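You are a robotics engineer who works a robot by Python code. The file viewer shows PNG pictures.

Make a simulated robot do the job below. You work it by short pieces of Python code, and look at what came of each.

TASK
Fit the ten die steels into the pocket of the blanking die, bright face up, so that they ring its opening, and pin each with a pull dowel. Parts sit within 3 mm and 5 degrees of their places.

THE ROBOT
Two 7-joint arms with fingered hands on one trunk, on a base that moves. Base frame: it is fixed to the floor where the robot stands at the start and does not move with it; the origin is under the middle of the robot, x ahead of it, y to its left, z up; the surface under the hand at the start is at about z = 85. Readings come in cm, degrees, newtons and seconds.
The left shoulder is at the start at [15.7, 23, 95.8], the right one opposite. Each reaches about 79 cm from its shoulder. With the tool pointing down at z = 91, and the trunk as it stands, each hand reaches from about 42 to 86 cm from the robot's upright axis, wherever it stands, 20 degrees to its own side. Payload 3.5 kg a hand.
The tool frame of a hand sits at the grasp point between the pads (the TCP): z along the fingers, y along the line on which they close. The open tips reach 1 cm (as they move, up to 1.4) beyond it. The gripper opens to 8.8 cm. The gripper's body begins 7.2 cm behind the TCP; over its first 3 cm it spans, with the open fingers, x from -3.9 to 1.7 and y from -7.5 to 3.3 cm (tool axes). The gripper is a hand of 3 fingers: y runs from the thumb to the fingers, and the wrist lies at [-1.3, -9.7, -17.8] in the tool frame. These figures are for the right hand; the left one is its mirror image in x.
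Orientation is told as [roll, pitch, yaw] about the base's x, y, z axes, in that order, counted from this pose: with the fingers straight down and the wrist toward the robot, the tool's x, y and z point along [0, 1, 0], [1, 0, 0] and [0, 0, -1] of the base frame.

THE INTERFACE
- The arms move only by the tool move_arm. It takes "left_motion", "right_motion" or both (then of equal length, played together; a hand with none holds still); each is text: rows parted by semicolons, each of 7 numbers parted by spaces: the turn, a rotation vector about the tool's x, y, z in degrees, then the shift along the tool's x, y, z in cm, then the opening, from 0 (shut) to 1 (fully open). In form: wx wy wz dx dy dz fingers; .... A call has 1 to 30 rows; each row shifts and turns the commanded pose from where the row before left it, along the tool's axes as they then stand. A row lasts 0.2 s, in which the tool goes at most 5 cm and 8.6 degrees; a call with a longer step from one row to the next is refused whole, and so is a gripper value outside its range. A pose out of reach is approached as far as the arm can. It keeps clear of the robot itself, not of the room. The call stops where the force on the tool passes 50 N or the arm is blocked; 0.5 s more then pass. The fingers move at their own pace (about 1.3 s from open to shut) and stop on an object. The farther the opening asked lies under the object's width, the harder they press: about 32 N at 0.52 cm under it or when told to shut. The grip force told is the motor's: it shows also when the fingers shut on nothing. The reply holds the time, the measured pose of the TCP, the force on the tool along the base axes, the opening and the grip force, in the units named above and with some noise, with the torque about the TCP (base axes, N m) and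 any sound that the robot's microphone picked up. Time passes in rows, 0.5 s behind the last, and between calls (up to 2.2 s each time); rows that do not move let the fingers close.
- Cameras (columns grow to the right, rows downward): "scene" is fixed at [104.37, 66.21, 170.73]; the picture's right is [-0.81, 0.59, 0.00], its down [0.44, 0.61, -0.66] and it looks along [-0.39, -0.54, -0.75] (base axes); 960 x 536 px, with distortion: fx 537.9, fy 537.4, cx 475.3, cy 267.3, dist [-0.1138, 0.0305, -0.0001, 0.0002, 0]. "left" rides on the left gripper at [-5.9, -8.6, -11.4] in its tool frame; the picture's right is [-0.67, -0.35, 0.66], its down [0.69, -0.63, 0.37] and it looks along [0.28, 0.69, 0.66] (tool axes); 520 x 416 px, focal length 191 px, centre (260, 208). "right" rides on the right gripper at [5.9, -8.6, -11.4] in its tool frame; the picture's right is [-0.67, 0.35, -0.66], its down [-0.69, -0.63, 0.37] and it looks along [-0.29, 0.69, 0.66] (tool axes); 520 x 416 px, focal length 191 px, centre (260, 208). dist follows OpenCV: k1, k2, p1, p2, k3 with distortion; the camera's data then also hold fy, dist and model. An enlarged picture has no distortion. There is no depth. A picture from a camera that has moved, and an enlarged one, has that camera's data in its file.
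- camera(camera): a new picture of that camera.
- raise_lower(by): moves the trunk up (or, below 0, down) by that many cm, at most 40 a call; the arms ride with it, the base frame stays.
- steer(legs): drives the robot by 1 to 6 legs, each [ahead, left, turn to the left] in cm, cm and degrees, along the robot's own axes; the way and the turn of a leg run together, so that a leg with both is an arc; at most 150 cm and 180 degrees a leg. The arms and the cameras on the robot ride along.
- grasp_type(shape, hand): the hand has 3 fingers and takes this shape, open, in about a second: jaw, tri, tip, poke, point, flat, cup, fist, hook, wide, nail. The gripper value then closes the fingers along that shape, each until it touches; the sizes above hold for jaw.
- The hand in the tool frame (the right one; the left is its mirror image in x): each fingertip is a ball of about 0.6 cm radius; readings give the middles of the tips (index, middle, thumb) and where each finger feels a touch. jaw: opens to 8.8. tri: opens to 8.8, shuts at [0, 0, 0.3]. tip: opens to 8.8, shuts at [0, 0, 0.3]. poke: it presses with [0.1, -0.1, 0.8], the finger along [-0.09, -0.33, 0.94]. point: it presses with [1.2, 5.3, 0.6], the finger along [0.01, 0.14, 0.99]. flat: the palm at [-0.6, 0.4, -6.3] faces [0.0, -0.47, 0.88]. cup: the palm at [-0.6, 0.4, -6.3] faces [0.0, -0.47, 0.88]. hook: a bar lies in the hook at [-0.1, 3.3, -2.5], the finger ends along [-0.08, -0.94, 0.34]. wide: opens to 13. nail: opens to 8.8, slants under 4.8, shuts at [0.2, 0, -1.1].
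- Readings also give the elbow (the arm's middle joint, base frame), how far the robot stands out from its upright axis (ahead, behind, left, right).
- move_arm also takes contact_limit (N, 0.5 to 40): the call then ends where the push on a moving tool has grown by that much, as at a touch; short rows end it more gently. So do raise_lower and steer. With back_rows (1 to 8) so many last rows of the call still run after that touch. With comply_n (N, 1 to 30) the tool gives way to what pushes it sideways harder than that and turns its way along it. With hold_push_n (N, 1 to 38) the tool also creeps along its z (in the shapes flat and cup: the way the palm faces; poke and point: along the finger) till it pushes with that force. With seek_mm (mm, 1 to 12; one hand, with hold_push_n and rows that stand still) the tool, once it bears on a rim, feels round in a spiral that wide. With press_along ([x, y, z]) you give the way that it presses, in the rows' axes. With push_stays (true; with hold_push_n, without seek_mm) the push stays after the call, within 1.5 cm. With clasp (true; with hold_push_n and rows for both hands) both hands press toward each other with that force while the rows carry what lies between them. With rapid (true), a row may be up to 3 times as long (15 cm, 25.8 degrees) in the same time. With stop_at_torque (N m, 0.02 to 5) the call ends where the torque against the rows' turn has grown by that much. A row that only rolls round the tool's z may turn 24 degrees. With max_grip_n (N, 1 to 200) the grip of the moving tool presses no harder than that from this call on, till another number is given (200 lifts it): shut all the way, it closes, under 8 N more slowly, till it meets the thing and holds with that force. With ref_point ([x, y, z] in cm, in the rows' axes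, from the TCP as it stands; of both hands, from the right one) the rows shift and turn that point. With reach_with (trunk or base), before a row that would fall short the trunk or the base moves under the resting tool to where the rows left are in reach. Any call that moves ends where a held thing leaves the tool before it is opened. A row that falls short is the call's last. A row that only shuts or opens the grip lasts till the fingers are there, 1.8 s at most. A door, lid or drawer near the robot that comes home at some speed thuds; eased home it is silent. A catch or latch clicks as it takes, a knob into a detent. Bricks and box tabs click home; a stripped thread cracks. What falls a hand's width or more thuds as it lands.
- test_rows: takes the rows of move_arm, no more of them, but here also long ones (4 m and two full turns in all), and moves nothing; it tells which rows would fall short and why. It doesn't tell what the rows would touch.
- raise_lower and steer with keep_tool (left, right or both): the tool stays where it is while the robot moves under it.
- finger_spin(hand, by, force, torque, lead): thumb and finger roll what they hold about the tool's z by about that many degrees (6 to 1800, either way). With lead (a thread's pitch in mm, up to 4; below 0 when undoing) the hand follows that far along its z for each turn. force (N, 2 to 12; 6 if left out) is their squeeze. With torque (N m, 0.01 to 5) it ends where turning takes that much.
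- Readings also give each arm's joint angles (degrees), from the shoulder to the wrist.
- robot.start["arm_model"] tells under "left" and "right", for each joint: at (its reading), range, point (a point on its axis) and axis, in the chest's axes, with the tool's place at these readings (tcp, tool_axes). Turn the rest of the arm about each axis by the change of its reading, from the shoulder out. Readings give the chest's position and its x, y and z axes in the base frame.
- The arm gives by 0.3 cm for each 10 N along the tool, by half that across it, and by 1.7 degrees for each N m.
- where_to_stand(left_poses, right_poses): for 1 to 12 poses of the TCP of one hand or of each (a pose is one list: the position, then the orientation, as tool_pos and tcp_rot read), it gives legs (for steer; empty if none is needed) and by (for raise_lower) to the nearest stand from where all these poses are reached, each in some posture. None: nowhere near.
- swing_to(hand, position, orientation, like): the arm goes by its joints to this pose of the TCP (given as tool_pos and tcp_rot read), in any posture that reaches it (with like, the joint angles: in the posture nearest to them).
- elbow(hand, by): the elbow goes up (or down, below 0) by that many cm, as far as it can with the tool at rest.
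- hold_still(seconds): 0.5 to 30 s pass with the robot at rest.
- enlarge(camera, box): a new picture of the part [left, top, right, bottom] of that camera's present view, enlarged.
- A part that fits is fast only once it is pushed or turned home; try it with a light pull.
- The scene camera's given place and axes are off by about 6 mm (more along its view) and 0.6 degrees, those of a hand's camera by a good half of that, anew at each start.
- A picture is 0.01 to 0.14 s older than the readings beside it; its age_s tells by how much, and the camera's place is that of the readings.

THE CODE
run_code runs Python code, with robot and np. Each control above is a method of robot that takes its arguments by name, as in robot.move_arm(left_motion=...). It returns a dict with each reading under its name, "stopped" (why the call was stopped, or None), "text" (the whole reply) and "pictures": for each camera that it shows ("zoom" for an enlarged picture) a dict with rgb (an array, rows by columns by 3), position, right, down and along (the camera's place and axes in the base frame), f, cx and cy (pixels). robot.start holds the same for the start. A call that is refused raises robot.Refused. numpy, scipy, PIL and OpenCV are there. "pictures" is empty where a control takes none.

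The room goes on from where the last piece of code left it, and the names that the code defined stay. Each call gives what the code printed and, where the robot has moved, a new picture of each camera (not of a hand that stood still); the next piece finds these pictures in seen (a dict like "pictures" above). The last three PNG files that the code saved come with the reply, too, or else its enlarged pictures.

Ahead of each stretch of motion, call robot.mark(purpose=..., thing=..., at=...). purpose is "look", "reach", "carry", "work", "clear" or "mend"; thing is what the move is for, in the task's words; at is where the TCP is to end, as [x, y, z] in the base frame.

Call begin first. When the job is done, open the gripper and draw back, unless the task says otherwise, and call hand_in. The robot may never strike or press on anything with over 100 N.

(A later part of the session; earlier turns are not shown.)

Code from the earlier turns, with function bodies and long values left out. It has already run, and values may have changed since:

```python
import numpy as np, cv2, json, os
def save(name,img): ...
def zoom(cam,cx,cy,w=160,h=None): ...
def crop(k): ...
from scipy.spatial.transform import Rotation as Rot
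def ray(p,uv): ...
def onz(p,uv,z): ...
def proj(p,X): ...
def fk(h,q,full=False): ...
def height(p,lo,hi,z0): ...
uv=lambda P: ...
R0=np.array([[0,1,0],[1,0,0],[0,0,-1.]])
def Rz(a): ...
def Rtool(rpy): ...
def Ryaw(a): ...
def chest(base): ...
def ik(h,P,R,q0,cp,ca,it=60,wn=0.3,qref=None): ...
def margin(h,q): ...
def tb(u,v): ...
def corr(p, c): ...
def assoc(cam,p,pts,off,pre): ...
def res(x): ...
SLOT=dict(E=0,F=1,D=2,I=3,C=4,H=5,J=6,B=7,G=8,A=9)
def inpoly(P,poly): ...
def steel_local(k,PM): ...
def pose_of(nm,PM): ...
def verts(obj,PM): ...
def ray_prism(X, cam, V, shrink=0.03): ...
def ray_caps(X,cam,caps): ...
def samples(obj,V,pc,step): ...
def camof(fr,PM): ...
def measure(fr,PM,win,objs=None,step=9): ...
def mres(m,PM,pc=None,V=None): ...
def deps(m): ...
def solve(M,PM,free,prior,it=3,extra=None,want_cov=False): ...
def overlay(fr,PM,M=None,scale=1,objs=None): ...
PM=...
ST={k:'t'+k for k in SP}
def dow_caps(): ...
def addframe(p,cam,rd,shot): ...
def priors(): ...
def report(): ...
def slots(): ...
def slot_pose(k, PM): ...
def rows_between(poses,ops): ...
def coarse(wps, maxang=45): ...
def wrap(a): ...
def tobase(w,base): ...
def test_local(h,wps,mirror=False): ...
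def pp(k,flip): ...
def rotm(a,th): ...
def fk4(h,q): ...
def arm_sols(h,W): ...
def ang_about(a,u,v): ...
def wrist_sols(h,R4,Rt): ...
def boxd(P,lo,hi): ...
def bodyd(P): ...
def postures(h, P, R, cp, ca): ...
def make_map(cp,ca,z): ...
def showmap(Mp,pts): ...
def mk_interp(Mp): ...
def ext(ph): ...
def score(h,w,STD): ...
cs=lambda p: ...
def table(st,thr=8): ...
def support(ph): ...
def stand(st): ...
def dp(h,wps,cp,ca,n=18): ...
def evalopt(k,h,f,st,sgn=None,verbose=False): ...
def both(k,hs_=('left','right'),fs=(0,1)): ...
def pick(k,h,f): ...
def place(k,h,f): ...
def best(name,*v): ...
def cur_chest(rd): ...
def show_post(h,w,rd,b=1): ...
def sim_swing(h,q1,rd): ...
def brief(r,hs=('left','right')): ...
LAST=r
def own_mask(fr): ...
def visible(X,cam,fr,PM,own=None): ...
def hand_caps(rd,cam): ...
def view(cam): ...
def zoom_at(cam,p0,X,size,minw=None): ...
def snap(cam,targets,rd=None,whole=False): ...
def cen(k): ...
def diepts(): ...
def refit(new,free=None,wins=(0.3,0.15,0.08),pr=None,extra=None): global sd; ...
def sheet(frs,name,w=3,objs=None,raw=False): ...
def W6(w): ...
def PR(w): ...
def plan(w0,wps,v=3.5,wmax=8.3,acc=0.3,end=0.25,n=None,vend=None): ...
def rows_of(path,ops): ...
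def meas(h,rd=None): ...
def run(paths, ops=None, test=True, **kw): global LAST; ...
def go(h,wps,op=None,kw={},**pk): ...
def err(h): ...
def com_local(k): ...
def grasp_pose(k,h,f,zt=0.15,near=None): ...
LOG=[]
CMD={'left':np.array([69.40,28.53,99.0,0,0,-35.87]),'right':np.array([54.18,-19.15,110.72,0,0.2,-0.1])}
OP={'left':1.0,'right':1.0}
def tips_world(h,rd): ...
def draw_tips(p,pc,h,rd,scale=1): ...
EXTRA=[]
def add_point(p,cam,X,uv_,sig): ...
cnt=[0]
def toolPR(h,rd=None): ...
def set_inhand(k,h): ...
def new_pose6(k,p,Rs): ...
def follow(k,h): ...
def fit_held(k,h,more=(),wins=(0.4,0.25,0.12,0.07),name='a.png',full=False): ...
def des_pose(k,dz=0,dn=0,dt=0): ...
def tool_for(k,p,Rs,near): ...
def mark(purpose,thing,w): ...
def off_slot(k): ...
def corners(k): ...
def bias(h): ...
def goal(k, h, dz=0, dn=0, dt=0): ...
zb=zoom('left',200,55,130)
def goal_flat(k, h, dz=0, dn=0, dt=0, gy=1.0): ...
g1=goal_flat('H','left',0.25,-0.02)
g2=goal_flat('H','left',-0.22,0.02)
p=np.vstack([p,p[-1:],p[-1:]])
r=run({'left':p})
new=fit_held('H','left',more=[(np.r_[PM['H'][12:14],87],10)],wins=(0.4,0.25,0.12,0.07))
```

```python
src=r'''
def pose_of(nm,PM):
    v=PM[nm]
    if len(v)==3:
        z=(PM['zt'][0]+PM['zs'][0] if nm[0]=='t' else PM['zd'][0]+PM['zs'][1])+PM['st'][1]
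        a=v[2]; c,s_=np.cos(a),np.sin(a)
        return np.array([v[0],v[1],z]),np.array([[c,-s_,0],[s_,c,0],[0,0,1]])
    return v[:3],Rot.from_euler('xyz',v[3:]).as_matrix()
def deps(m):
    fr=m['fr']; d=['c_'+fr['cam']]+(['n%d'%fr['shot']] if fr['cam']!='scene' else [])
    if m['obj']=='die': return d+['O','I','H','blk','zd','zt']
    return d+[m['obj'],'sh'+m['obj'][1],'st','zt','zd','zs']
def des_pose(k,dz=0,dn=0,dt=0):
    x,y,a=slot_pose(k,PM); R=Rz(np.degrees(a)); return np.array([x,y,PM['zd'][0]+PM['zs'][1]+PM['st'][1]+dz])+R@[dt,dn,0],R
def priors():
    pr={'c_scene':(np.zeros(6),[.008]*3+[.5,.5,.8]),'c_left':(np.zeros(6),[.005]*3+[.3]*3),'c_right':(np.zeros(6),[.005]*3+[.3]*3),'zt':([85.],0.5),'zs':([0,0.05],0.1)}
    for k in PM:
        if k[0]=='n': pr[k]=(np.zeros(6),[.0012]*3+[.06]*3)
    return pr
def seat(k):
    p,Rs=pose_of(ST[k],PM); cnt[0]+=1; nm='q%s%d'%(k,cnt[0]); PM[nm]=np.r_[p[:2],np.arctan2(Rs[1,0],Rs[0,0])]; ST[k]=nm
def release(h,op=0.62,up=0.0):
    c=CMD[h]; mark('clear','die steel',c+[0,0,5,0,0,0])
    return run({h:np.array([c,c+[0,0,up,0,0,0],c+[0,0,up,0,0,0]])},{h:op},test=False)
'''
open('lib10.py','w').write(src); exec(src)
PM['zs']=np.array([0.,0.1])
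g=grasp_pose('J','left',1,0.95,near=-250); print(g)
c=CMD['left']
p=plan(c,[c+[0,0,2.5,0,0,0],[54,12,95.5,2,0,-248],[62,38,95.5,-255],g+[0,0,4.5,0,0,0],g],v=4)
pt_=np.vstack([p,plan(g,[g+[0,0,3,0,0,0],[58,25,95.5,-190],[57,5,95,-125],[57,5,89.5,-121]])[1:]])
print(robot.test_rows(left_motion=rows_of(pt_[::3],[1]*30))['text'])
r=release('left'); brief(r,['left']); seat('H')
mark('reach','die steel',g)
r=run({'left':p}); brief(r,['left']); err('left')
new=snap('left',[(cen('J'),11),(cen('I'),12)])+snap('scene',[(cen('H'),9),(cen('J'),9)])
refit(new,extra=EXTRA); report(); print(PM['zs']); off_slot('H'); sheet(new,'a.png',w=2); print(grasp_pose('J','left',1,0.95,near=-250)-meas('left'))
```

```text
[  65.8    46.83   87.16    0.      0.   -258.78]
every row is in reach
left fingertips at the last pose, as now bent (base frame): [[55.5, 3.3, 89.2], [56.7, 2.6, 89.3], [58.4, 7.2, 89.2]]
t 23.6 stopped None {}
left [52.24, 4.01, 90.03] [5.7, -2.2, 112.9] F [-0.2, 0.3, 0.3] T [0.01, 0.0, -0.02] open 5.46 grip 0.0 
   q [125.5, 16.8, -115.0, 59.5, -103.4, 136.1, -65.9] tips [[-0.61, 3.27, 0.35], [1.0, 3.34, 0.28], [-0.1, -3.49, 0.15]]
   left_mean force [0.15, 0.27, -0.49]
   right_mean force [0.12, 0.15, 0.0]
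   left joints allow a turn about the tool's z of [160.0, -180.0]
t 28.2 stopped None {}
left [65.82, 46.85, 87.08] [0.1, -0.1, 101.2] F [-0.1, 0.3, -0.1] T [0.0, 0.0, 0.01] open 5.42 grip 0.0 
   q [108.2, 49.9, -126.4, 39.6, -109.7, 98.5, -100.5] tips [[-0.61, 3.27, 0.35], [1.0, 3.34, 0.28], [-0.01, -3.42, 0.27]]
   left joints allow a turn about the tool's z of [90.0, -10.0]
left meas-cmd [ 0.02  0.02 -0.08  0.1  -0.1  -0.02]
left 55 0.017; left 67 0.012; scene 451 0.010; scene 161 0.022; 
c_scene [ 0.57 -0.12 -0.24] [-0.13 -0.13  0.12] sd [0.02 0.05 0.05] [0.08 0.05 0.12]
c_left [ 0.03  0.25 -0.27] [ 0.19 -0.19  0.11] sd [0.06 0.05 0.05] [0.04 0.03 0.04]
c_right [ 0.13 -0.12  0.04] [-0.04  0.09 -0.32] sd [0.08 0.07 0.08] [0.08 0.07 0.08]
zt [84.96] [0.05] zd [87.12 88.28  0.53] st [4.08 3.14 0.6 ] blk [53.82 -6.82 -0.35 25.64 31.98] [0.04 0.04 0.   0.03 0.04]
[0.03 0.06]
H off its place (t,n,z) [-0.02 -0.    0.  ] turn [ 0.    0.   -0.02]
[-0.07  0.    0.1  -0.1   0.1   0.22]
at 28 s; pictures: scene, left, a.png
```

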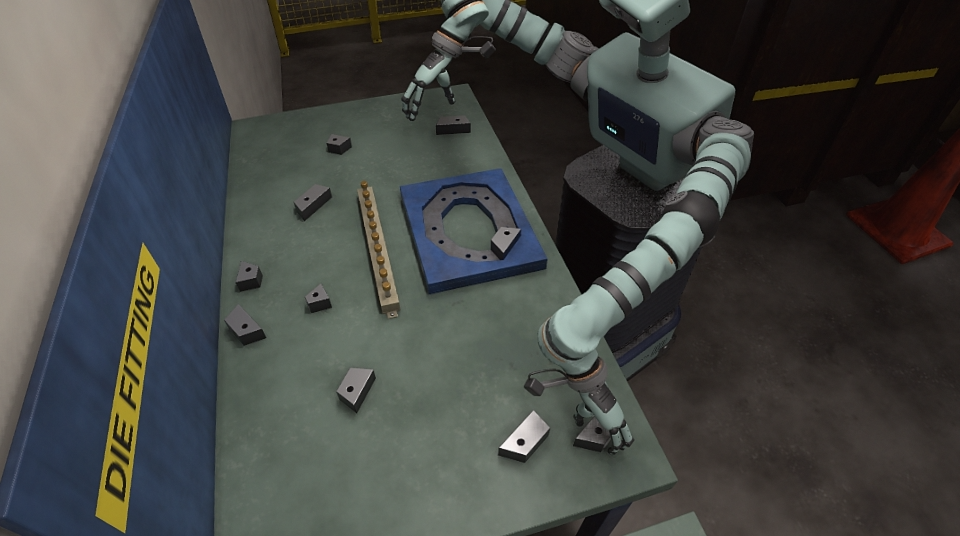

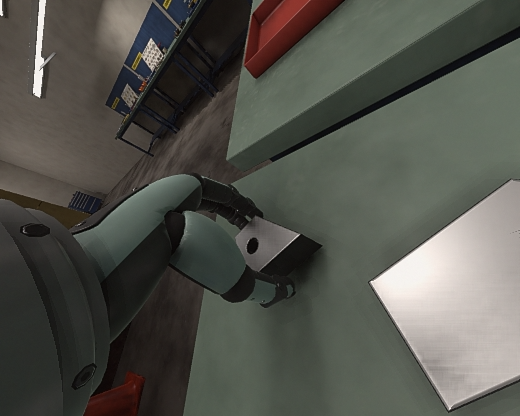

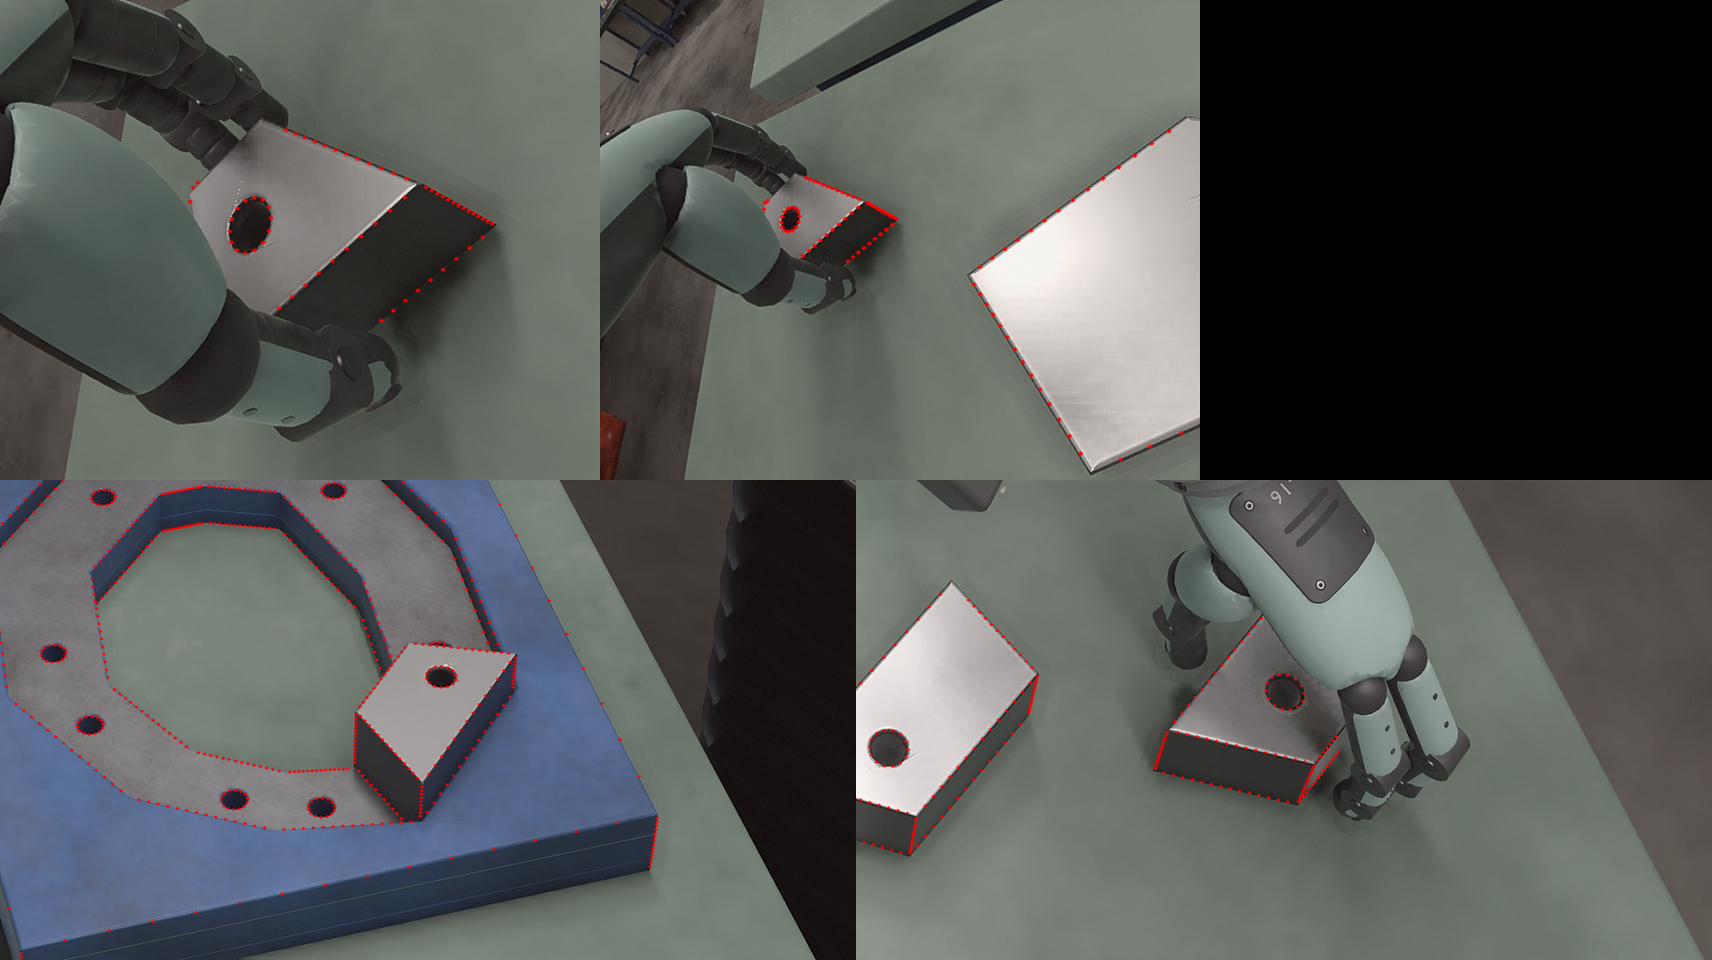

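```python
def grip(h,f,d=(0,0,0,0,0,0)):
    c=CMD[h]; c1=c+d
    return run({h:np.array([c,c1,c1] if np.any(d) else [c,c])},{h:[OP[h],0] if np.any(d) else 0},test=False,max_grip_n=f)
r=grip('left',20); brief(r,['left'])
set_inhand('J','left'); new=fit_held('J','left')
```

```text
t 29.5 stopped None {}
left [65.82, 46.88, 87.06] [0.2, 0.0, 101.3] F [-0.6, 1.8, -0.8] T [0.03, -0.03, -0.01] open 3.59 grip 19.6 
   q [108.2, 49.8, -126.4, 39.4, -109.6, 98.5, -100.7] tips [[-0.5, 2.38, 0.34], [0.9, 2.33, 0.26], [0.03, -2.47, 0.2]]
   left_mean force [-0.17, 0.39, 0.16]
   left_touch [[-0.45, 1.91, 0.27], [0.9, 2.05, 0.31], [-0.05, -2.1, 0.24]]
   right_mean force [0.08, -0.14, -0.17]
   left joints allow a turn about the tool's z of [90.0, -10.0]
left 50 0.010; scene 141 0.018; 
left 50 0.010; scene 141 0.018; 
pJ6 [65.56 46.82 88.17] [   0.11    0.54 -168.65] sd [0.03 0.02 0.07] [0.46 0.43 0.26] shot [0.   0.01 0.  ] [ 0.02 -0.02  0.  ]
 in hand [ 0.27 -0.01 -1.11] moved [-0.02  0.01 -0.04] [ 0.11 -0.54  0.07]
at 30 s; pictures: scene, left, a.png
```

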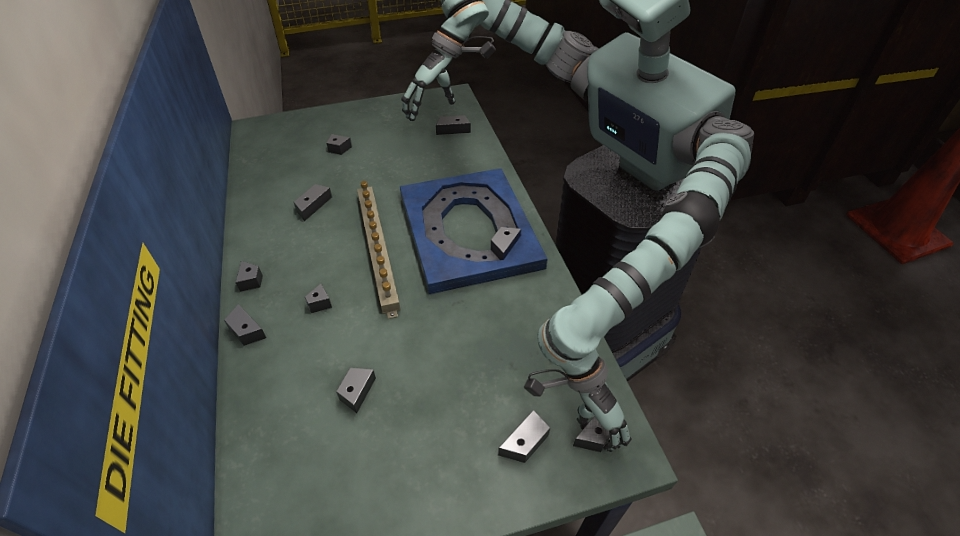

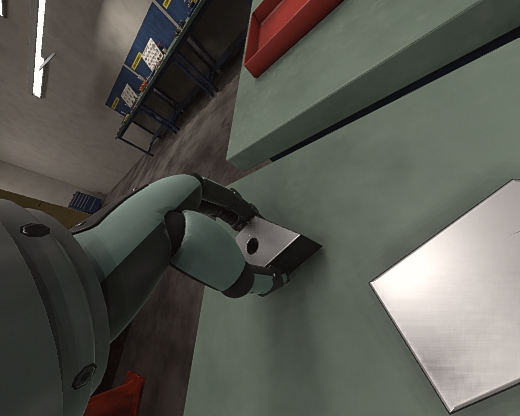

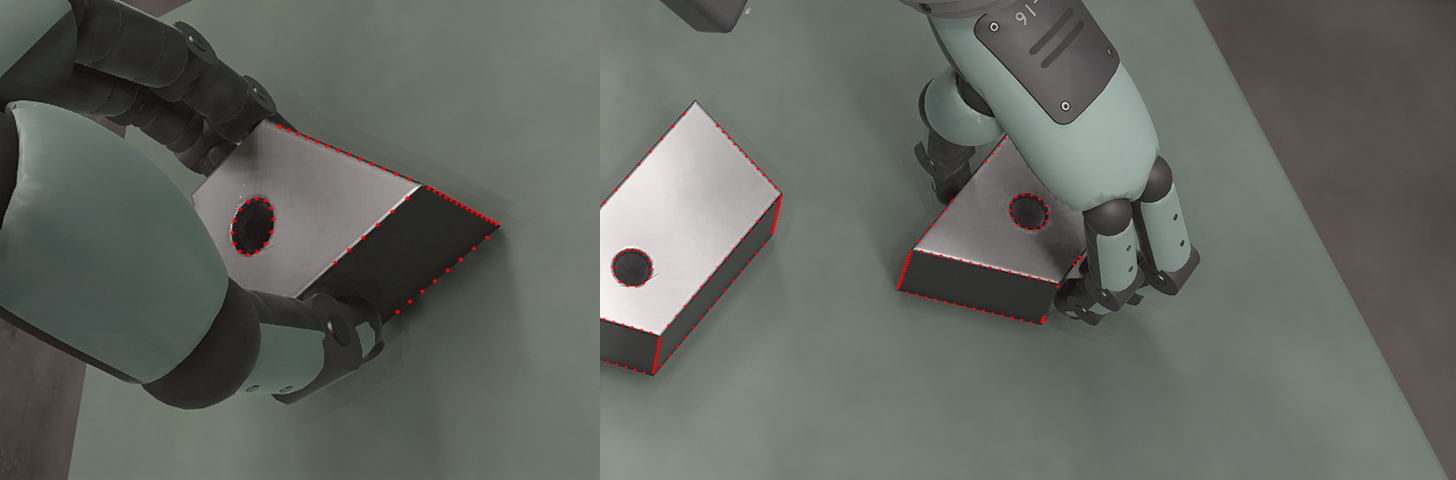

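```python
tg=tool_for('J',*des_pose('J',2.0,0,0.6),-121); tg[3:5]=0; print(tg)
c=CMD['left']
p=plan(c,[c+[0,0,2.5,0,0,1],[63,41,94,-235],[58,23,95.5,-180],tg+[0.3,0.8,3.6,0,0,-5],tg+[0,0,1.5,0,0,0],tg],v=3.3,wmax=7.5,acc=0.2); print(len(p))
mark('carry','die steel',tool_for('J',*des_pose('J'),-121))
r=run({'left':p},{'left':0}); brief(r,['left']); err('left')
new=fit_held('J','left',more=[(np.r_[PM['H'][10:12],89],12),(np.r_[PM['H'][2:4],87],14)],wins=(0.6,0.4,0.25,0.12,0.07),full=True); off_slot('J'); corners('J'); sheet(new,'a.png',w=2)
```

```text
[  57.33    3.56   91.2     0.      0.   -121.02]
25
t 35.5 stopped None {}
left [57.41, 3.52, 91.2] [0.0, 0.0, -121.0] F [0.4, 0.1, -3.1] T [-0.02, 0.0, -0.01] open 3.26 grip 20.0 
   q [99.5, 36.9, -70.7, 59.8, -85.4, 101.2, 70.0] tips [[-0.58, 2.27, 0.33], [0.86, 2.23, 0.38], [0.03, -2.47, 0.2]]
   left_touch [[-0.48, 1.94, 0.28], [0.89, 1.97, 0.33], [0.02, -2.19, 0.2]]
   left joints allow a turn about the tool's z of [30.0, -60.0]
left meas-cmd [ 0.08 -0.04 -0.    0.    0.    0.02]
left 134 0.020; left 284 0.021; left 134 0.021; scene 222 0.014; 
left 134 0.020; left 284 0.020; left 134 0.019; scene 222 0.014; 
left 134 0.019; left 283 0.020; left 134 0.019; scene 222 0.014; 
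pJ7 [57.58  3.42 92.2 ] [  0.07  -0.55 -31.99] sd [0.01 0.03 0.04] [0.5  0.56 0.33] shot [-0.06  0.03  0.03] [-0.01  0.04  0.07]
 in hand [ 0.2 -0.  -1. ] moved [-0.07  0.01  0.1 ] [-0.05  1.29  1.04]
J off its place (t,n,z) [ 0.64 -0.01  1.87] turn [ 0.07 -0.55 -1.01]
bottom corners off (t,n,z)
 [[ 0.71  0.06  1.84]
 [ 0.71 -0.04  1.89]
 [ 0.64 -0.03  1.88]
 [ 0.64  0.02  1.85]]
at 35 s; pictures: scene, left, a.png
```

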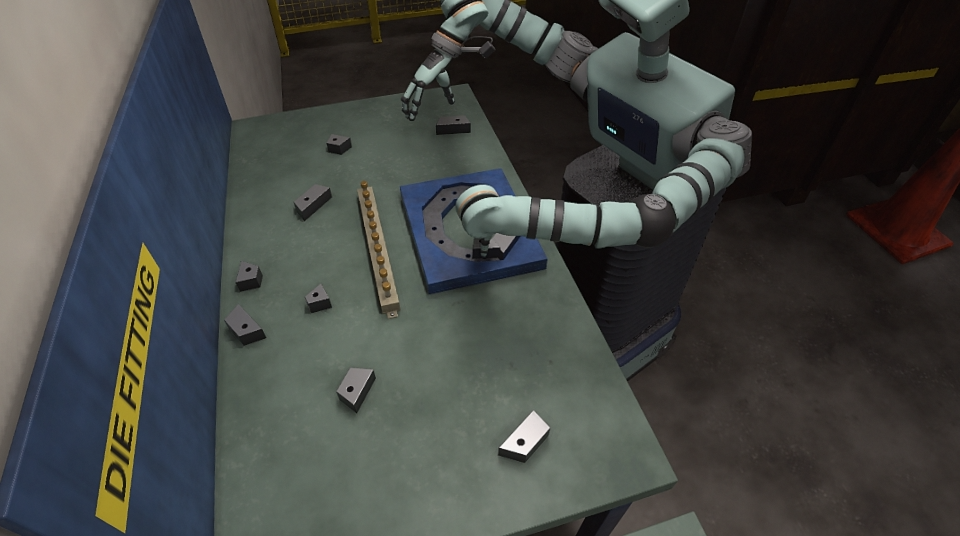

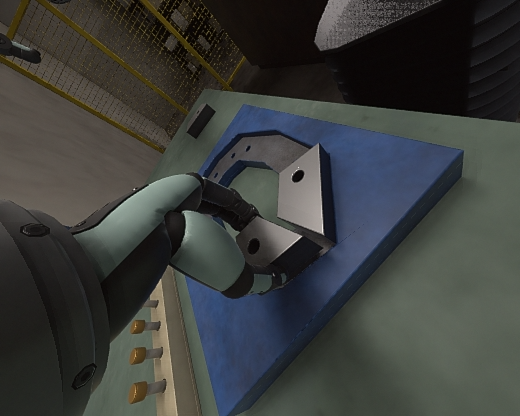

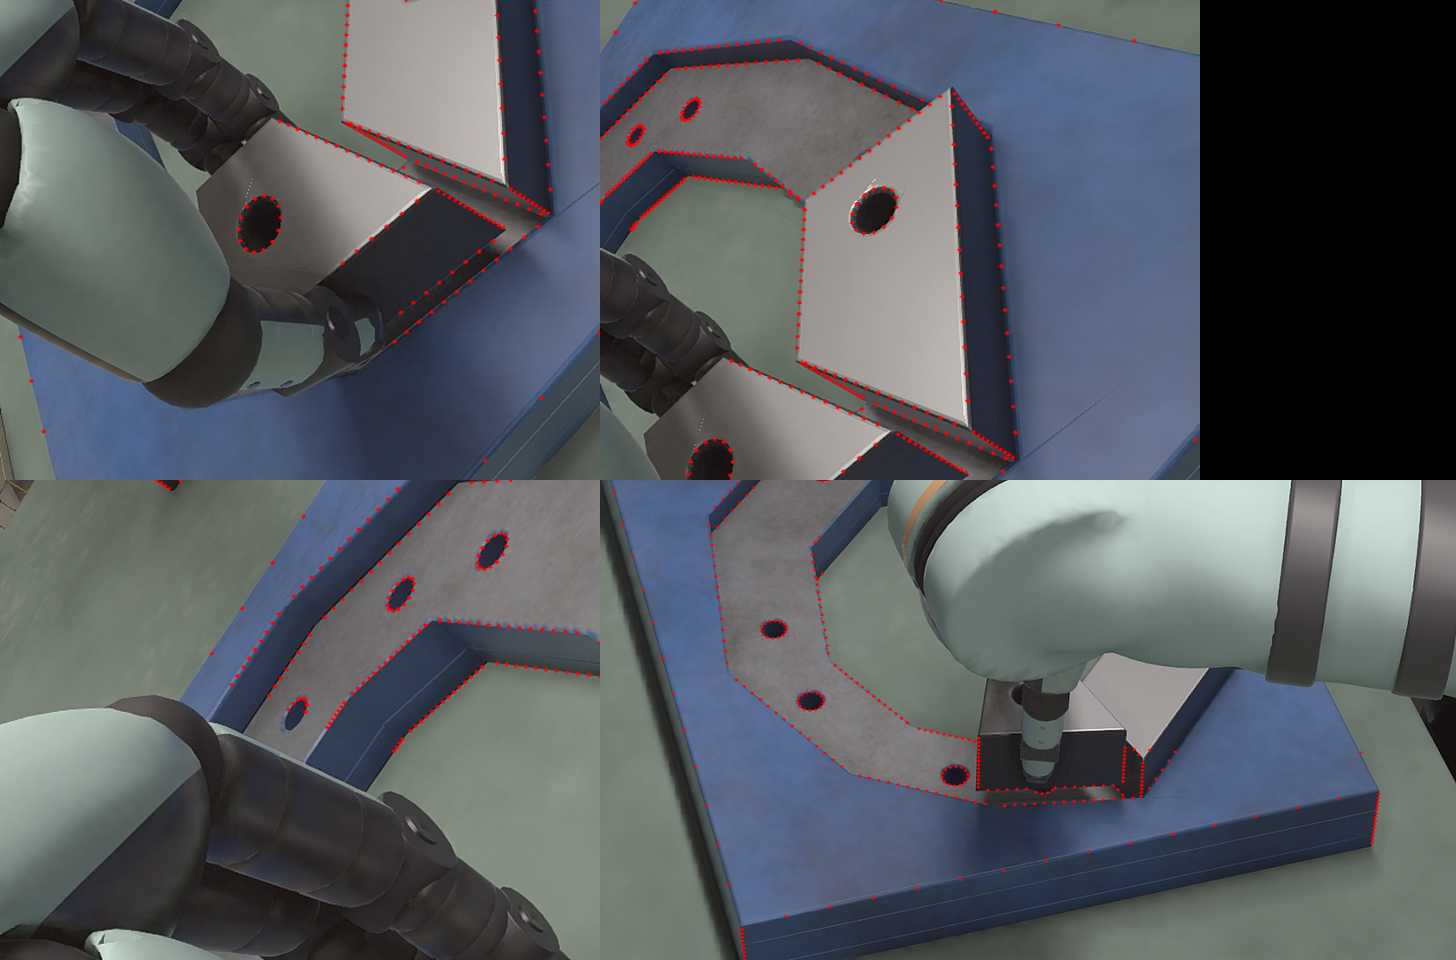

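```python
def lower(k,h,way,v=0.3,lim=None,tilt=False,still=2):
    G=[(goal if tilt else goal_flat)(k,h,*w) for w in way]
    p=plan(CMD[h],G,v=v,wmax=1.5,acc=0.5,end=0.3); p=np.vstack([p]+[p[-1:]]*still)
    r=run({h:p},**({'contact_limit':lim} if lim else {})); brief(r,[h]); err(h); return r
def nbr_pts(k):
    i=SLOT[k]; H=PM['H'].reshape(-1,2); return [(np.r_[H[(i+d)%10],88.5],11) for d in (-1,1)]
r=lower('J','left',[(1.3,-0.1,0.2),(0.3,-0.05,0.07),(-0.13,0.0,0.0)])
new=fit_held('J','left',more=nbr_pts('J')); off_slot('J'); corners('J')
```

```text
t 38.0 stopped None {}
left [56.71, 3.93, 89.43] [-0.1, 0.1, -120.3] F [1.1, -2.4, 0.0] T [0.06, -0.05, -0.01] open 3.26 grip 20.0 
   q [96.9, 38.1, -70.4, 63.0, -85.6, 98.2, 72.4] tips [[-0.58, 2.27, 0.33], [0.92, 2.46, 0.29], [0.03, -2.47, 0.2]]
   left_mean force [0.64, -1.96, 0.17]
   left_touch [[-0.52, 2.03, 0.3], [0.86, 1.96, 0.27], [-0.01, -2.17, 0.22]]
   right_mean force [0.0, 0.18, -0.16]
   left joints allow a turn about the tool's z of [40.0, -60.0]
left meas-cmd [-0.07  0.04  0.23 -0.1   0.1  -0.29]
left 110 0.012; left 250 0.020; left 89 0.011; scene 179 0.012; 
left 111 0.013; left 249 0.020; left 88 0.011; scene 178 0.012; 
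pJ8 [57.03  3.72 90.36] [ -0.7    0.89 -31.28] sd [0.01 0.05 0.06] [1.42 1.02 0.31] shot [-0.   -0.05  0.03] [-0.11 -0.03 -0.01]
 in hand [ 0.38  0.02 -0.93] moved [0.18 0.02 0.07] [-0.85 -1.36 -0.01]
J off its place (t,n,z) [ 0.02 -0.04  0.03] turn [-0.7   0.89 -0.29]
bottom corners off (t,n,z)
 [[-0.02 -0.06  0.06]
 [-0.02 -0.09 -0.03]
 [-0.04 -0.08  0.03]
 [-0.04 -0.07  0.07]]
at 38 s; pictures: scene, left, a.png
```

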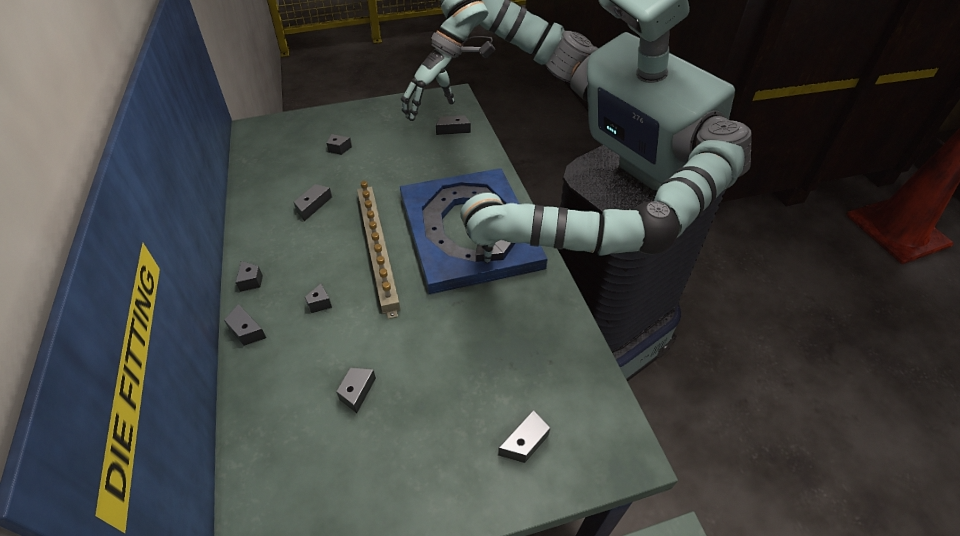

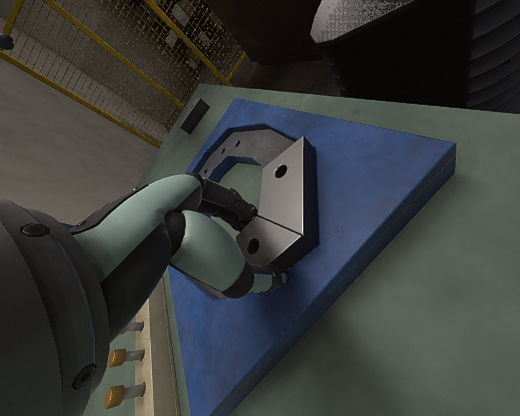

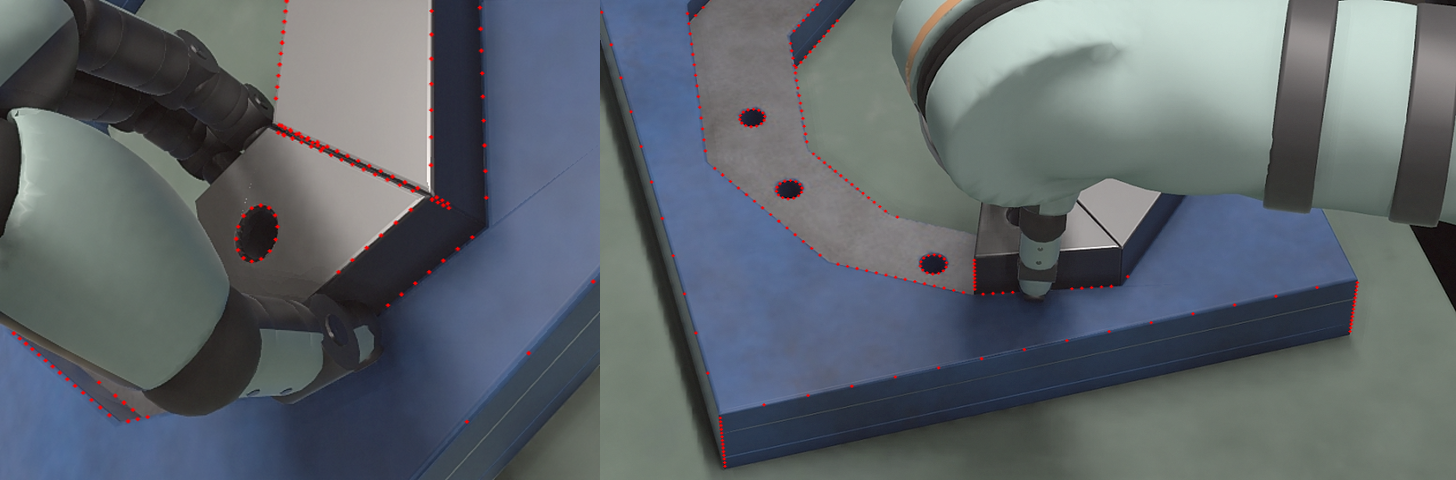

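```python
src=r'''
def base_now(rd=None): return np.array((rd or LAST)['robot x, y, heading'],float)
def ride(w,b0,b1):
    # pose w rides with the base from b0 to b1
    w=W6(w).copy(); a=b1[2]-b0[2]; w[:2]=(Rz(a)@np.r_[w[:2]-b0[:2],0])[:2]+b1[:2]; w[5]+=a; return w
def leg_to(b0,b1):
    # one arc leg (constant speeds in the robot's own axes) from b0 to b1
    d=(Rz(-b0[2])@np.r_[np.array(b1[:2])-b0[:2],0])[:2]; th=np.radians(b1[2]-b0[2])
    if abs(th)>1e-3: V=np.array([[np.sin(th),-(1-np.cos(th))],[1-np.cos(th),np.sin(th)]])/th; d=np.linalg.solve(V,d)
    return [float(d[0]),float(d[1]),float(np.degrees(th))]
def drive(sts,**kw):
    global LAST
    b0=base_now(); legs=[]; b=b0
    for st in sts: b1=np.array(stand(st)); legs.append(leg_to(b,b1)); b=b1
    r=robot.steer(legs=legs,**kw); LAST=r; LOG.append(r['text']); b1=base_now()
    for h in CMD:
        pred=ride(CMD[h],b0,b1); CMD[h]=pred; print(h,'meas-pred',meas(h)-pred)
    print('legs',np.round(legs,1).tolist(),'stand',uv(b1)[0],b1[2]+20,'gap %.1f'%(35.75-uv(b1)[0,0]-support(b1[2]+20))); return r
'''
open('lib11.py','w').write(src); exec(src)
r=release('left',0.58); seat('J')
bB=np.array(stand((12,14,5))); g=grasp_pose('G','left',1,0.95,near=-60); pre=ride(g+[-1,0,10,0,0,0],bB,base_now()); print(g,pre)
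c=CMD['left']; mark('reach','die steel',g)
p=plan(c,[c+[0,0,2.5,0,0,0],[59,8,96,-112],pre],v=4)
r=run({'left':p},{'left':[0.58]*5+[0.62]}); brief(r,['left'])
new=snap('scene',[(cen('J'),9)]); refit(new,free=[ST['J'],ST['H']]); off_slot('J'); off_slot('H'); sheet(new,'a.png')
r=drive([(12,14,5)]); brief(r)
```

```text
[ 93.88  15.2   87.19   0.     0.   -55.13] [ 72.69  25.78  97.19   0.     0.   -40.23]
t 44.1 stopped None {}
left [72.79, 25.73, 97.12] [-0.1, 0.0, -40.3] F [0.1, -0.3, 0.1] T [0.0, -0.02, 0.01] open 5.37 grip 0.1 
   q [99.7, 53.4, -68.0, 44.8, -94.0, 77.0, 128.8] tips [[-0.55, 3.32, 0.43], [0.89, 3.3, 0.43], [0.01, -3.32, 0.27]]
   left joints allow a turn about the tool's z of [10.0, -20.0]
scene 376 0.011; 
J off its place (t,n,z) [-0.01 -0.03  0.  ] turn [0.   0.   0.27]
H off its place (t,n,z) [-0.02  0.01  0.  ] turn [ 0.   0.  -0.1]
left meas-pred [ 0.02 -0.25 -0.08 -0.1  -0.1  -0.07]
right meas-pred [-0.23 -0.06  0.    0.1  -0.1  -0.3 ]
legs [[14.7, 11.0, -14.9]] stand [12.29 14.32] 5.5 gap 2.1
t 46.2 stopped None {}
left [93.22, 15.82, 97.11] [-0.1, -0.1, -54.7] F [-0.6, 0.0, 0.1] T [-0.03, 0.03, -0.03] open 5.37 grip 0.1 
   q [99.7, 53.7, -68.0, 45.3, -94.1, 76.9, 129.1] tips [[-0.55, 3.32, 0.43], [0.89, 3.3, 0.43], [0.01, -3.32, 0.27]]
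right [63.88, -22.9, 110.72] [0.1, 0.1, -14.8] F [0.5, 1.0, 0.6] T [0.01, -0.02, 0.0] open 8.77 grip 0.0 
   q [122.9, 76.7, -74.9, 107.8, -123.5, 100.5, -151.0] tips [[0.52, 4.88, 0.2], [-0.92, 4.94, 0.34], [0.02, -4.96, 0.06]]
at 46 s; pictures: scene, right, left, a.png
```

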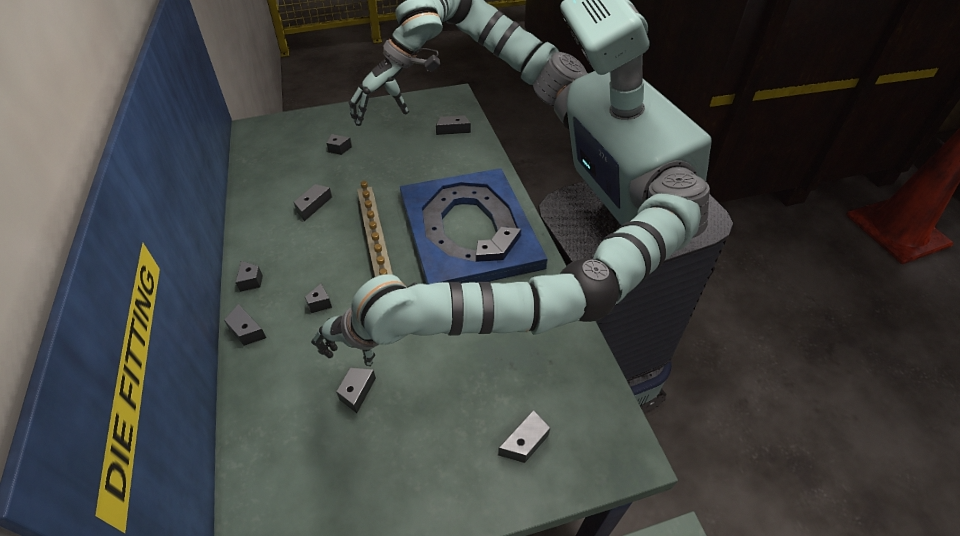

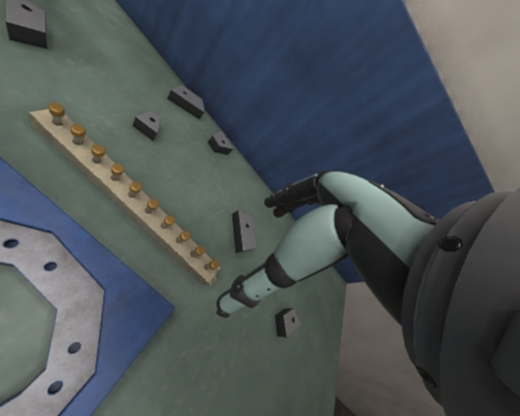

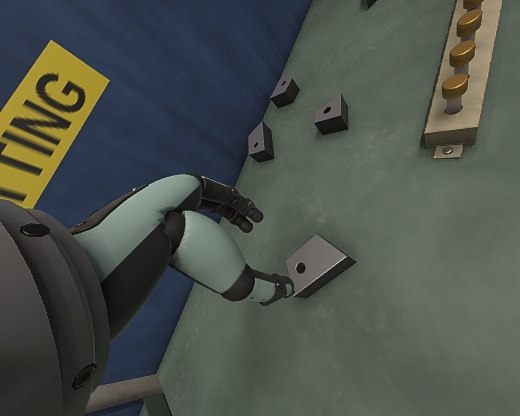

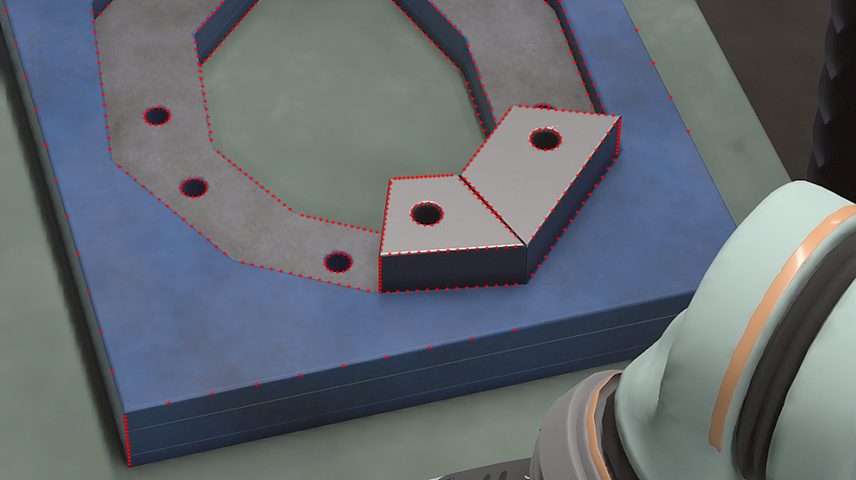

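```python
new=snap('left',[(cen('G'),12),(cen('F'),12),((cen('D')+cen('E'))/2,16)])+snap('right',[(cen('G'),14),(cen('F'),22),(cen('C'),16),(cen('B'),14),(np.r_[PM['H'][0:2],87],14),(np.r_[PM['H'][16:18],87],14)])
refit(new,extra=EXTRA); report()
for fr in (new[0],new[-1]): print(np.degrees(PM['n%d'%fr['shot']][:3]),PM['n%d'%fr['shot']][3:])
g=grasp_pose('B','right',1,0.95,near=30); print(g); b=pp('B',1)[1]
show_post('right',[g[0],g[1],96,g[5]],LAST); print(); show_post('right',[g[0],g[1],87,g[5]],LAST); print(); show_post('right',b,LAST)
```

```text
left 103 0.013; left 156 0.009; left 177 0.006; right 109 0.017; right 140 0.029; right 98 0.022; right 97 0.015; right 133 0.023; right 99 0.020; 
c_scene [ 0.58 -0.11 -0.21] [-0.1  -0.1   0.26] sd [0.01 0.04 0.04] [0.07 0.04 0.1 ]
c_left [ 0.02  0.27 -0.24] [ 0.18 -0.19  0.16] sd [0.04 0.04 0.04] [0.03 0.02 0.04]
c_right [ 0.07 -0.06  0.01] [-0.16  0.06 -0.33] sd [0.06 0.05 0.06] [0.07 0.05 0.06]
zt [84.96] [0.05] zd [87.12 88.27  0.53] st [4.07 3.13 0.61] blk [53.8  -6.78 -0.35 25.6  31.95] [0.03 0.03 0.   0.03 0.03]
[-0.05  0.02  0.02] [-0.08 -0.02  0.08]
[-0.04  0.04 -0.03] [-0.04 -0.   -0.01]
[ 64.04 -53.08  87.17   0.     0.    36.58]
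1 [ 114.   72. -133.   37.  -31.   88.   72.] mg 14 cl 12.7 elbow [ 36. -41. 116.]
1 [ 110.   73. -121.   37.  -41.   89.   75.] mg 19 cl 13.0 elbow [ 35. -41. 115.]
1 [ 106.   75. -109.   37.  -50.   90.   77.] mg 19 cl 13.2 elbow [ 35. -42. 114.]
1 [101.  75. -97.  38. -60.  92.  79.] mg 20 cl 13.4 elbow [ 34. -42. 113.]
1 [ 97.  75. -85.  38. -69.  94.  81.] mg 20 cl 13.6 elbow [ 34. -43. 112.]
1 [ 92.  75. -73.  37. -78.  97.  82.] mg 19 cl 13.7 elbow [ 34. -43. 111.]
0 [  88.   74.  -61.   37.  153. -100.  -37.] mg 11 cl 13.8 elbow [ 34. -43. 110.]
1 [ 88.  74. -61.  37. -88. 100.  82.] mg 19 cl 13.8 elbow [ 34. -43. 110.]
0 [  84.   72.  -49.   37.  146. -104.  -34.] mg 18 cl 13.8 elbow [ 34. -43. 109.]
1 [ 84.  72. -49.  37. -99. 104.  82.] mg 19 cl 13.8 elbow [ 34. -43. 109.]
0 [  81.   70.  -37.   37.  139. -108.  -30.] mg 19 cl 13.8 elbow [ 35. -43. 108.]
1 [  81.   70.  -37.   37. -110.  108.   81.] mg 19 cl 13.8 elbow [ 35. -43. 108.]
0 [  78.   67.  -25.   37.  131. -113.  -27.] mg 19 cl 13.7 elbow [ 35. -42. 107.]
1 [  78.   67.  -25.   37. -123.  113.   79.] mg 19 cl 13.7 elbow [ 35. -42. 107.]
0 [  77.   64.  -13.   37.  123. -118.  -25.] mg 19 cl 13.5 elbow [ 36. -42. 106.]
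1 [  77.   64.  -13.   37. -137.  118.   76.] mg 19 cl 13.5 elbow [ 36. -42. 106.]
0 [  76.   60.   -1.   36.  115. -124.  -22.] mg 18 cl 13.3 elbow [ 37. -41. 105.]
1 [  76.   60.   -1.   36. -152.  124.   71.] mg 12 cl 13.3 elbow [ 37. -41. 105.]
0 [  77.   56.   11.   36.  106. -130.  -20.] mg 18 cl 13.0 elbow [ 38. -41. 104.]
0 [  78.   52.   23.   37.   97. -136.  -19.] mg 19 cl 12.6 elbow [ 39. -40. 104.]
0 [  80.   48.   35.   37.   87. -142.  -18.] mg 19 cl 12.3 elbow [ 40. -39. 104.]
1 [ 80.  48.  35.  37. 156. 142.  51.] mg 8 cl 12.3 elbow [ 40. -39. 104.]
0 [  83.   45.   47.   37.   75. -146.  -20.] mg 18 cl 11.8 elbow [ 42. -38. 104.]
1 [ 83.  45.  47.  37. 138. 146.  44.] mg 18 cl 11.8 elbow [ 42. -38. 104.]

0 [ 104.   70. -133.   39. -156.  -77.  -68.] mg 8 cl 13.0 elbow [ 36. -41. 112.]
1 [ 104.   70. -133.   39.  -20.   77.   68.] mg 14 cl 13.0 elbow [ 36. -41. 112.]
1 [ 100.   71. -121.   40.  -30.   78.   72.] mg 22 cl 13.3 elbow [ 36. -42. 111.]
1 [  96.   73. -109.   40.  -40.   78.   75.] mg 22 cl 13.5 elbow [ 35. -42. 110.]
1 [ 91.  73. -97.  40. -50.  80.  77.] mg 22 cl 13.8 elbow [ 34. -43. 109.]
1 [ 86.  74. -85.  40. -60.  82.  80.] mg 22 cl 13.9 elbow [ 34. -43. 108.]
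1 [ 81.  73. -73.  40. -69.  85.  81.] mg 22 cl 14.0 elbow [ 34. -43. 107.]
0 [ 77.  72. -61.  40. 152. -88. -47.] mg 12 cl 14.1 elbow [ 34. -43. 106.]
1 [ 77.  72. -61.  40. -79.  88.  82.] mg 22 cl 14.1 elbow [ 34. -43. 106.]
0 [ 73.  70. -49.  40. 144. -91. -43.] mg 20 cl 14.1 elbow [ 34. -43. 105.]
1 [ 73.  70. -49.  40. -90.  91.  82.] mg 22 cl 14.1 elbow [ 34. -43. 105.]
0 [ 70.  67. -37.  39. 136. -96. -40.] mg 21 cl 14.1 elbow [ 34. -43. 104.]
1 [  70.   67.  -37.   39. -101.   96.   82.] mg 21 cl 14.1 elbow [ 34. -43. 104.]
0 [  67.   64.  -25.   39.  128. -101.  -37.] mg 21 cl 13.9 elbow [ 34. -43. 102.]
1 [  67.   64.  -25.   39. -114.  101.   81.] mg 21 cl 13.9 elbow [ 34. -43. 102.]
0 [  66.   61.  -13.   39.  120. -106.  -35.] mg 21 cl 13.7 elbow [ 35. -42. 101.]
1 [  66.   61.  -13.   39. -127.  106.   78.] mg 21 cl 13.7 elbow [ 35. -42. 101.]
0 [  65.   57.   -1.   39.  111. -112.  -32.] mg 21 cl 13.5 elbow [ 36. -41. 100.]
1 [  65.   57.   -1.   39. -141.  112.   75.] mg 21 cl 13.5 elbow [ 36. -41. 100.]
0 [  66.   53.   11.   39.  102. -118.  -31.] mg 21 cl 13.1 elbow [ 37. -40.  99.]
1 [  66.   53.   11.   39. -157.  118.   70.] mg 7 cl 13.1 elbow [ 37. -40.  99.]
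0 [  67.   48.   23.   39.   93. -124.  -30.] mg 21 cl 12.7 elbow [ 38. -39.  99.]
0 [  69.   44.   35.   39.   82. -129.  -30.] mg 21 cl 12.3 elbow [ 39. -38.  99.]
0 [  73.   41.   47.   39.   71. -133.  -32.] mg 21 cl 11.9 elbow [ 40. -37.  99.]
1 [ 73.  41.  47.  39. 153. 133.  50.] mg 11 cl 11.9 elbow [ 40. -37.  99.]

1 [ 142.    4. -133.   67.  -57.  114.  -37.] mg 14 cl -1.1 elbow [ 46.  -7. 122.]
1 [ 135.    9. -121.   67.  -72.  119.  -32.] mg 26 cl 0.5 elbow [ 48. -10. 120.]
1 [ 128.   12. -109.   68.  -88.  127.  -30.] mg 35 cl 1.9 elbow [ 49. -12. 118.]
1 [ 121.   14.  -97.   68. -106.  139.  -32.] mg 25 cl 3.0 elbow [ 50. -14. 115.]
1 [ 113.   14.  -85.   68. -129.  155.  -40.] mg 9 cl 3.8 elbow [ 51. -16. 111.]
at 46 s; pictures: 248_zoom.png, 249_zoom.png, 250_zoom.png
```

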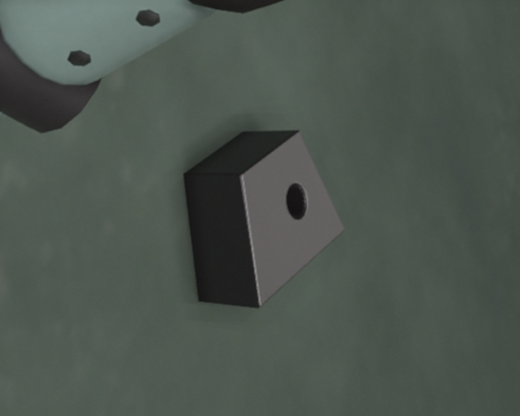

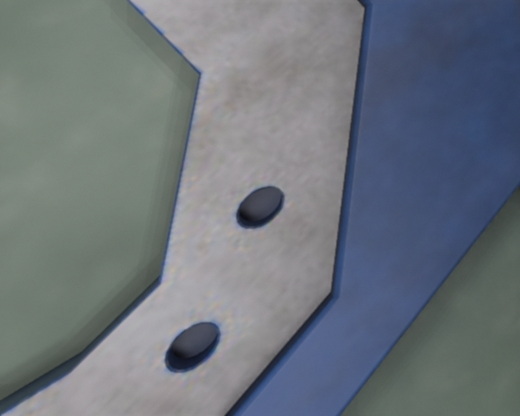

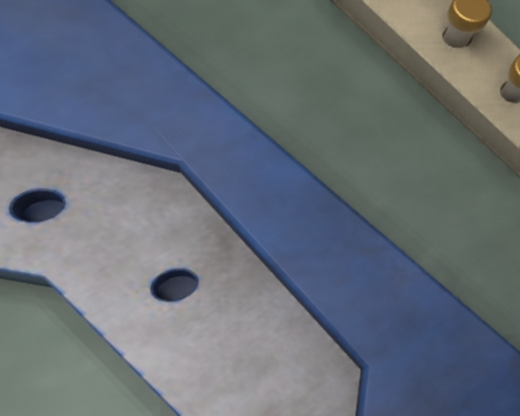

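```python
like=[100,75,-95,38,-61,92,79]
sim_swing('right',like,LAST)
mark('reach','die steel',g)
r=robot.swing_to(hand='right',position=[float(g[0]),float(g[1]),97.0],orientation=[0,0,float(g[5])],like=like); LAST=r; brief(r,['right'])
CMD['right']=np.r_[g[:2],97,0,0,g[5]]; err('right')
new=snap('right',[(cen('B'),11),(cen('C'),14),(cen('F'),25),(np.r_[PM['H'][0:2],87],22)])
refit(new,extra=EXTRA); report(); sheet(new,'a.png',w=2)
g=grasp_pose('B','right',1,0.95,near=30); print(g)
def testpath(h,w0,wps):
    p=plan(w0,wps); k=int(np.ceil((len(p)-1)/29)); idx=sorted(set(list(range(0,len(p),k))+[len(p)-1]))
    t=robot.test_rows(**{h+'_motion':rows_of(p[idx],[1]*(len(idx)-1))}); print(len(p),k,t['text'].split('\n')[0])
testpath('right',CMD['right'],[g,g+[0,0,3,0,0,0],[64,-42,95,70],[62,-20,96,140],[60,-3,96,205],[b[0],b[1],95,217],[b[0],b[1],89.3,217]])
```

```text
[ 63. -23. 111.] wrist [ 54. -21. 129.] z [ 0. -0. -1.]
[ 66. -24. 109.] wrist [ 57. -26. 128.] z [ 0.1  0.4 -0.9]
[ 68. -27. 108.] wrist [ 60. -30. 126.] z [ 0.3  0.6 -0.7]
[ 70. -32. 106.] wrist [ 62. -35. 124.] z [ 0.6  0.6 -0.6]
[ 71. -37. 103.] wrist [ 63. -41. 122.] z [ 0.8  0.3 -0.6]
[ 70. -42. 101.] wrist [ 63. -46. 119.] z [ 0.7 -0.  -0.7]
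[ 68. -47.  98.] wrist [ 62. -51. 117.] z [ 0.5 -0.2 -0.8]
[ 66. -50.  96.] wrist [ 60. -55. 115.] z [ 0.2 -0.2 -0.9]
[ 64. -53.  95.] wrist [ 57. -60. 113.] z [-0.  0. -1.]
t 49.8 stopped None {}
right [64.22, -53.2, 96.87] [0.2, -0.2, 36.8] F [0.7, 0.3, -0.6] T [-0.02, 0.02, -0.01] open 8.77 grip 0.2 
   q [99.0, 76.6, -88.5, 38.7, -66.8, 93.6, 80.6] tips [[0.52, 4.88, 0.2], [-0.92, 4.94, 0.34], [0.02, -4.96, 0.06]]
right meas-cmd [ 0.18 -0.12 -0.13  0.2  -0.2   0.22]
right 115 0.014; right 139 0.017; right 142 0.029; 
c_scene [ 0.58 -0.12 -0.22] [-0.09 -0.11  0.28] sd [0.01 0.03 0.03] [0.06 0.04 0.09]
c_left [ 0.01  0.27 -0.24] [ 0.18 -0.19  0.16] sd [0.04 0.04 0.04] [0.03 0.02 0.04]
c_right [ 0.09 -0.07  0.02] [-0.17  0.06 -0.33] sd [0.05 0.05 0.05] [0.06 0.05 0.06]
zt [84.96] [0.05] zd [87.12 88.27  0.53] st [4.07 3.13 0.61] blk [53.81 -6.77 -0.35 25.59 31.94] [0.03 0.03 0.   0.02 0.03]
[ 64.05 -53.05  87.18   0.     0.    36.38]
31 2 every row is in reach
at 50 s; pictures: scene, right, a.png
```

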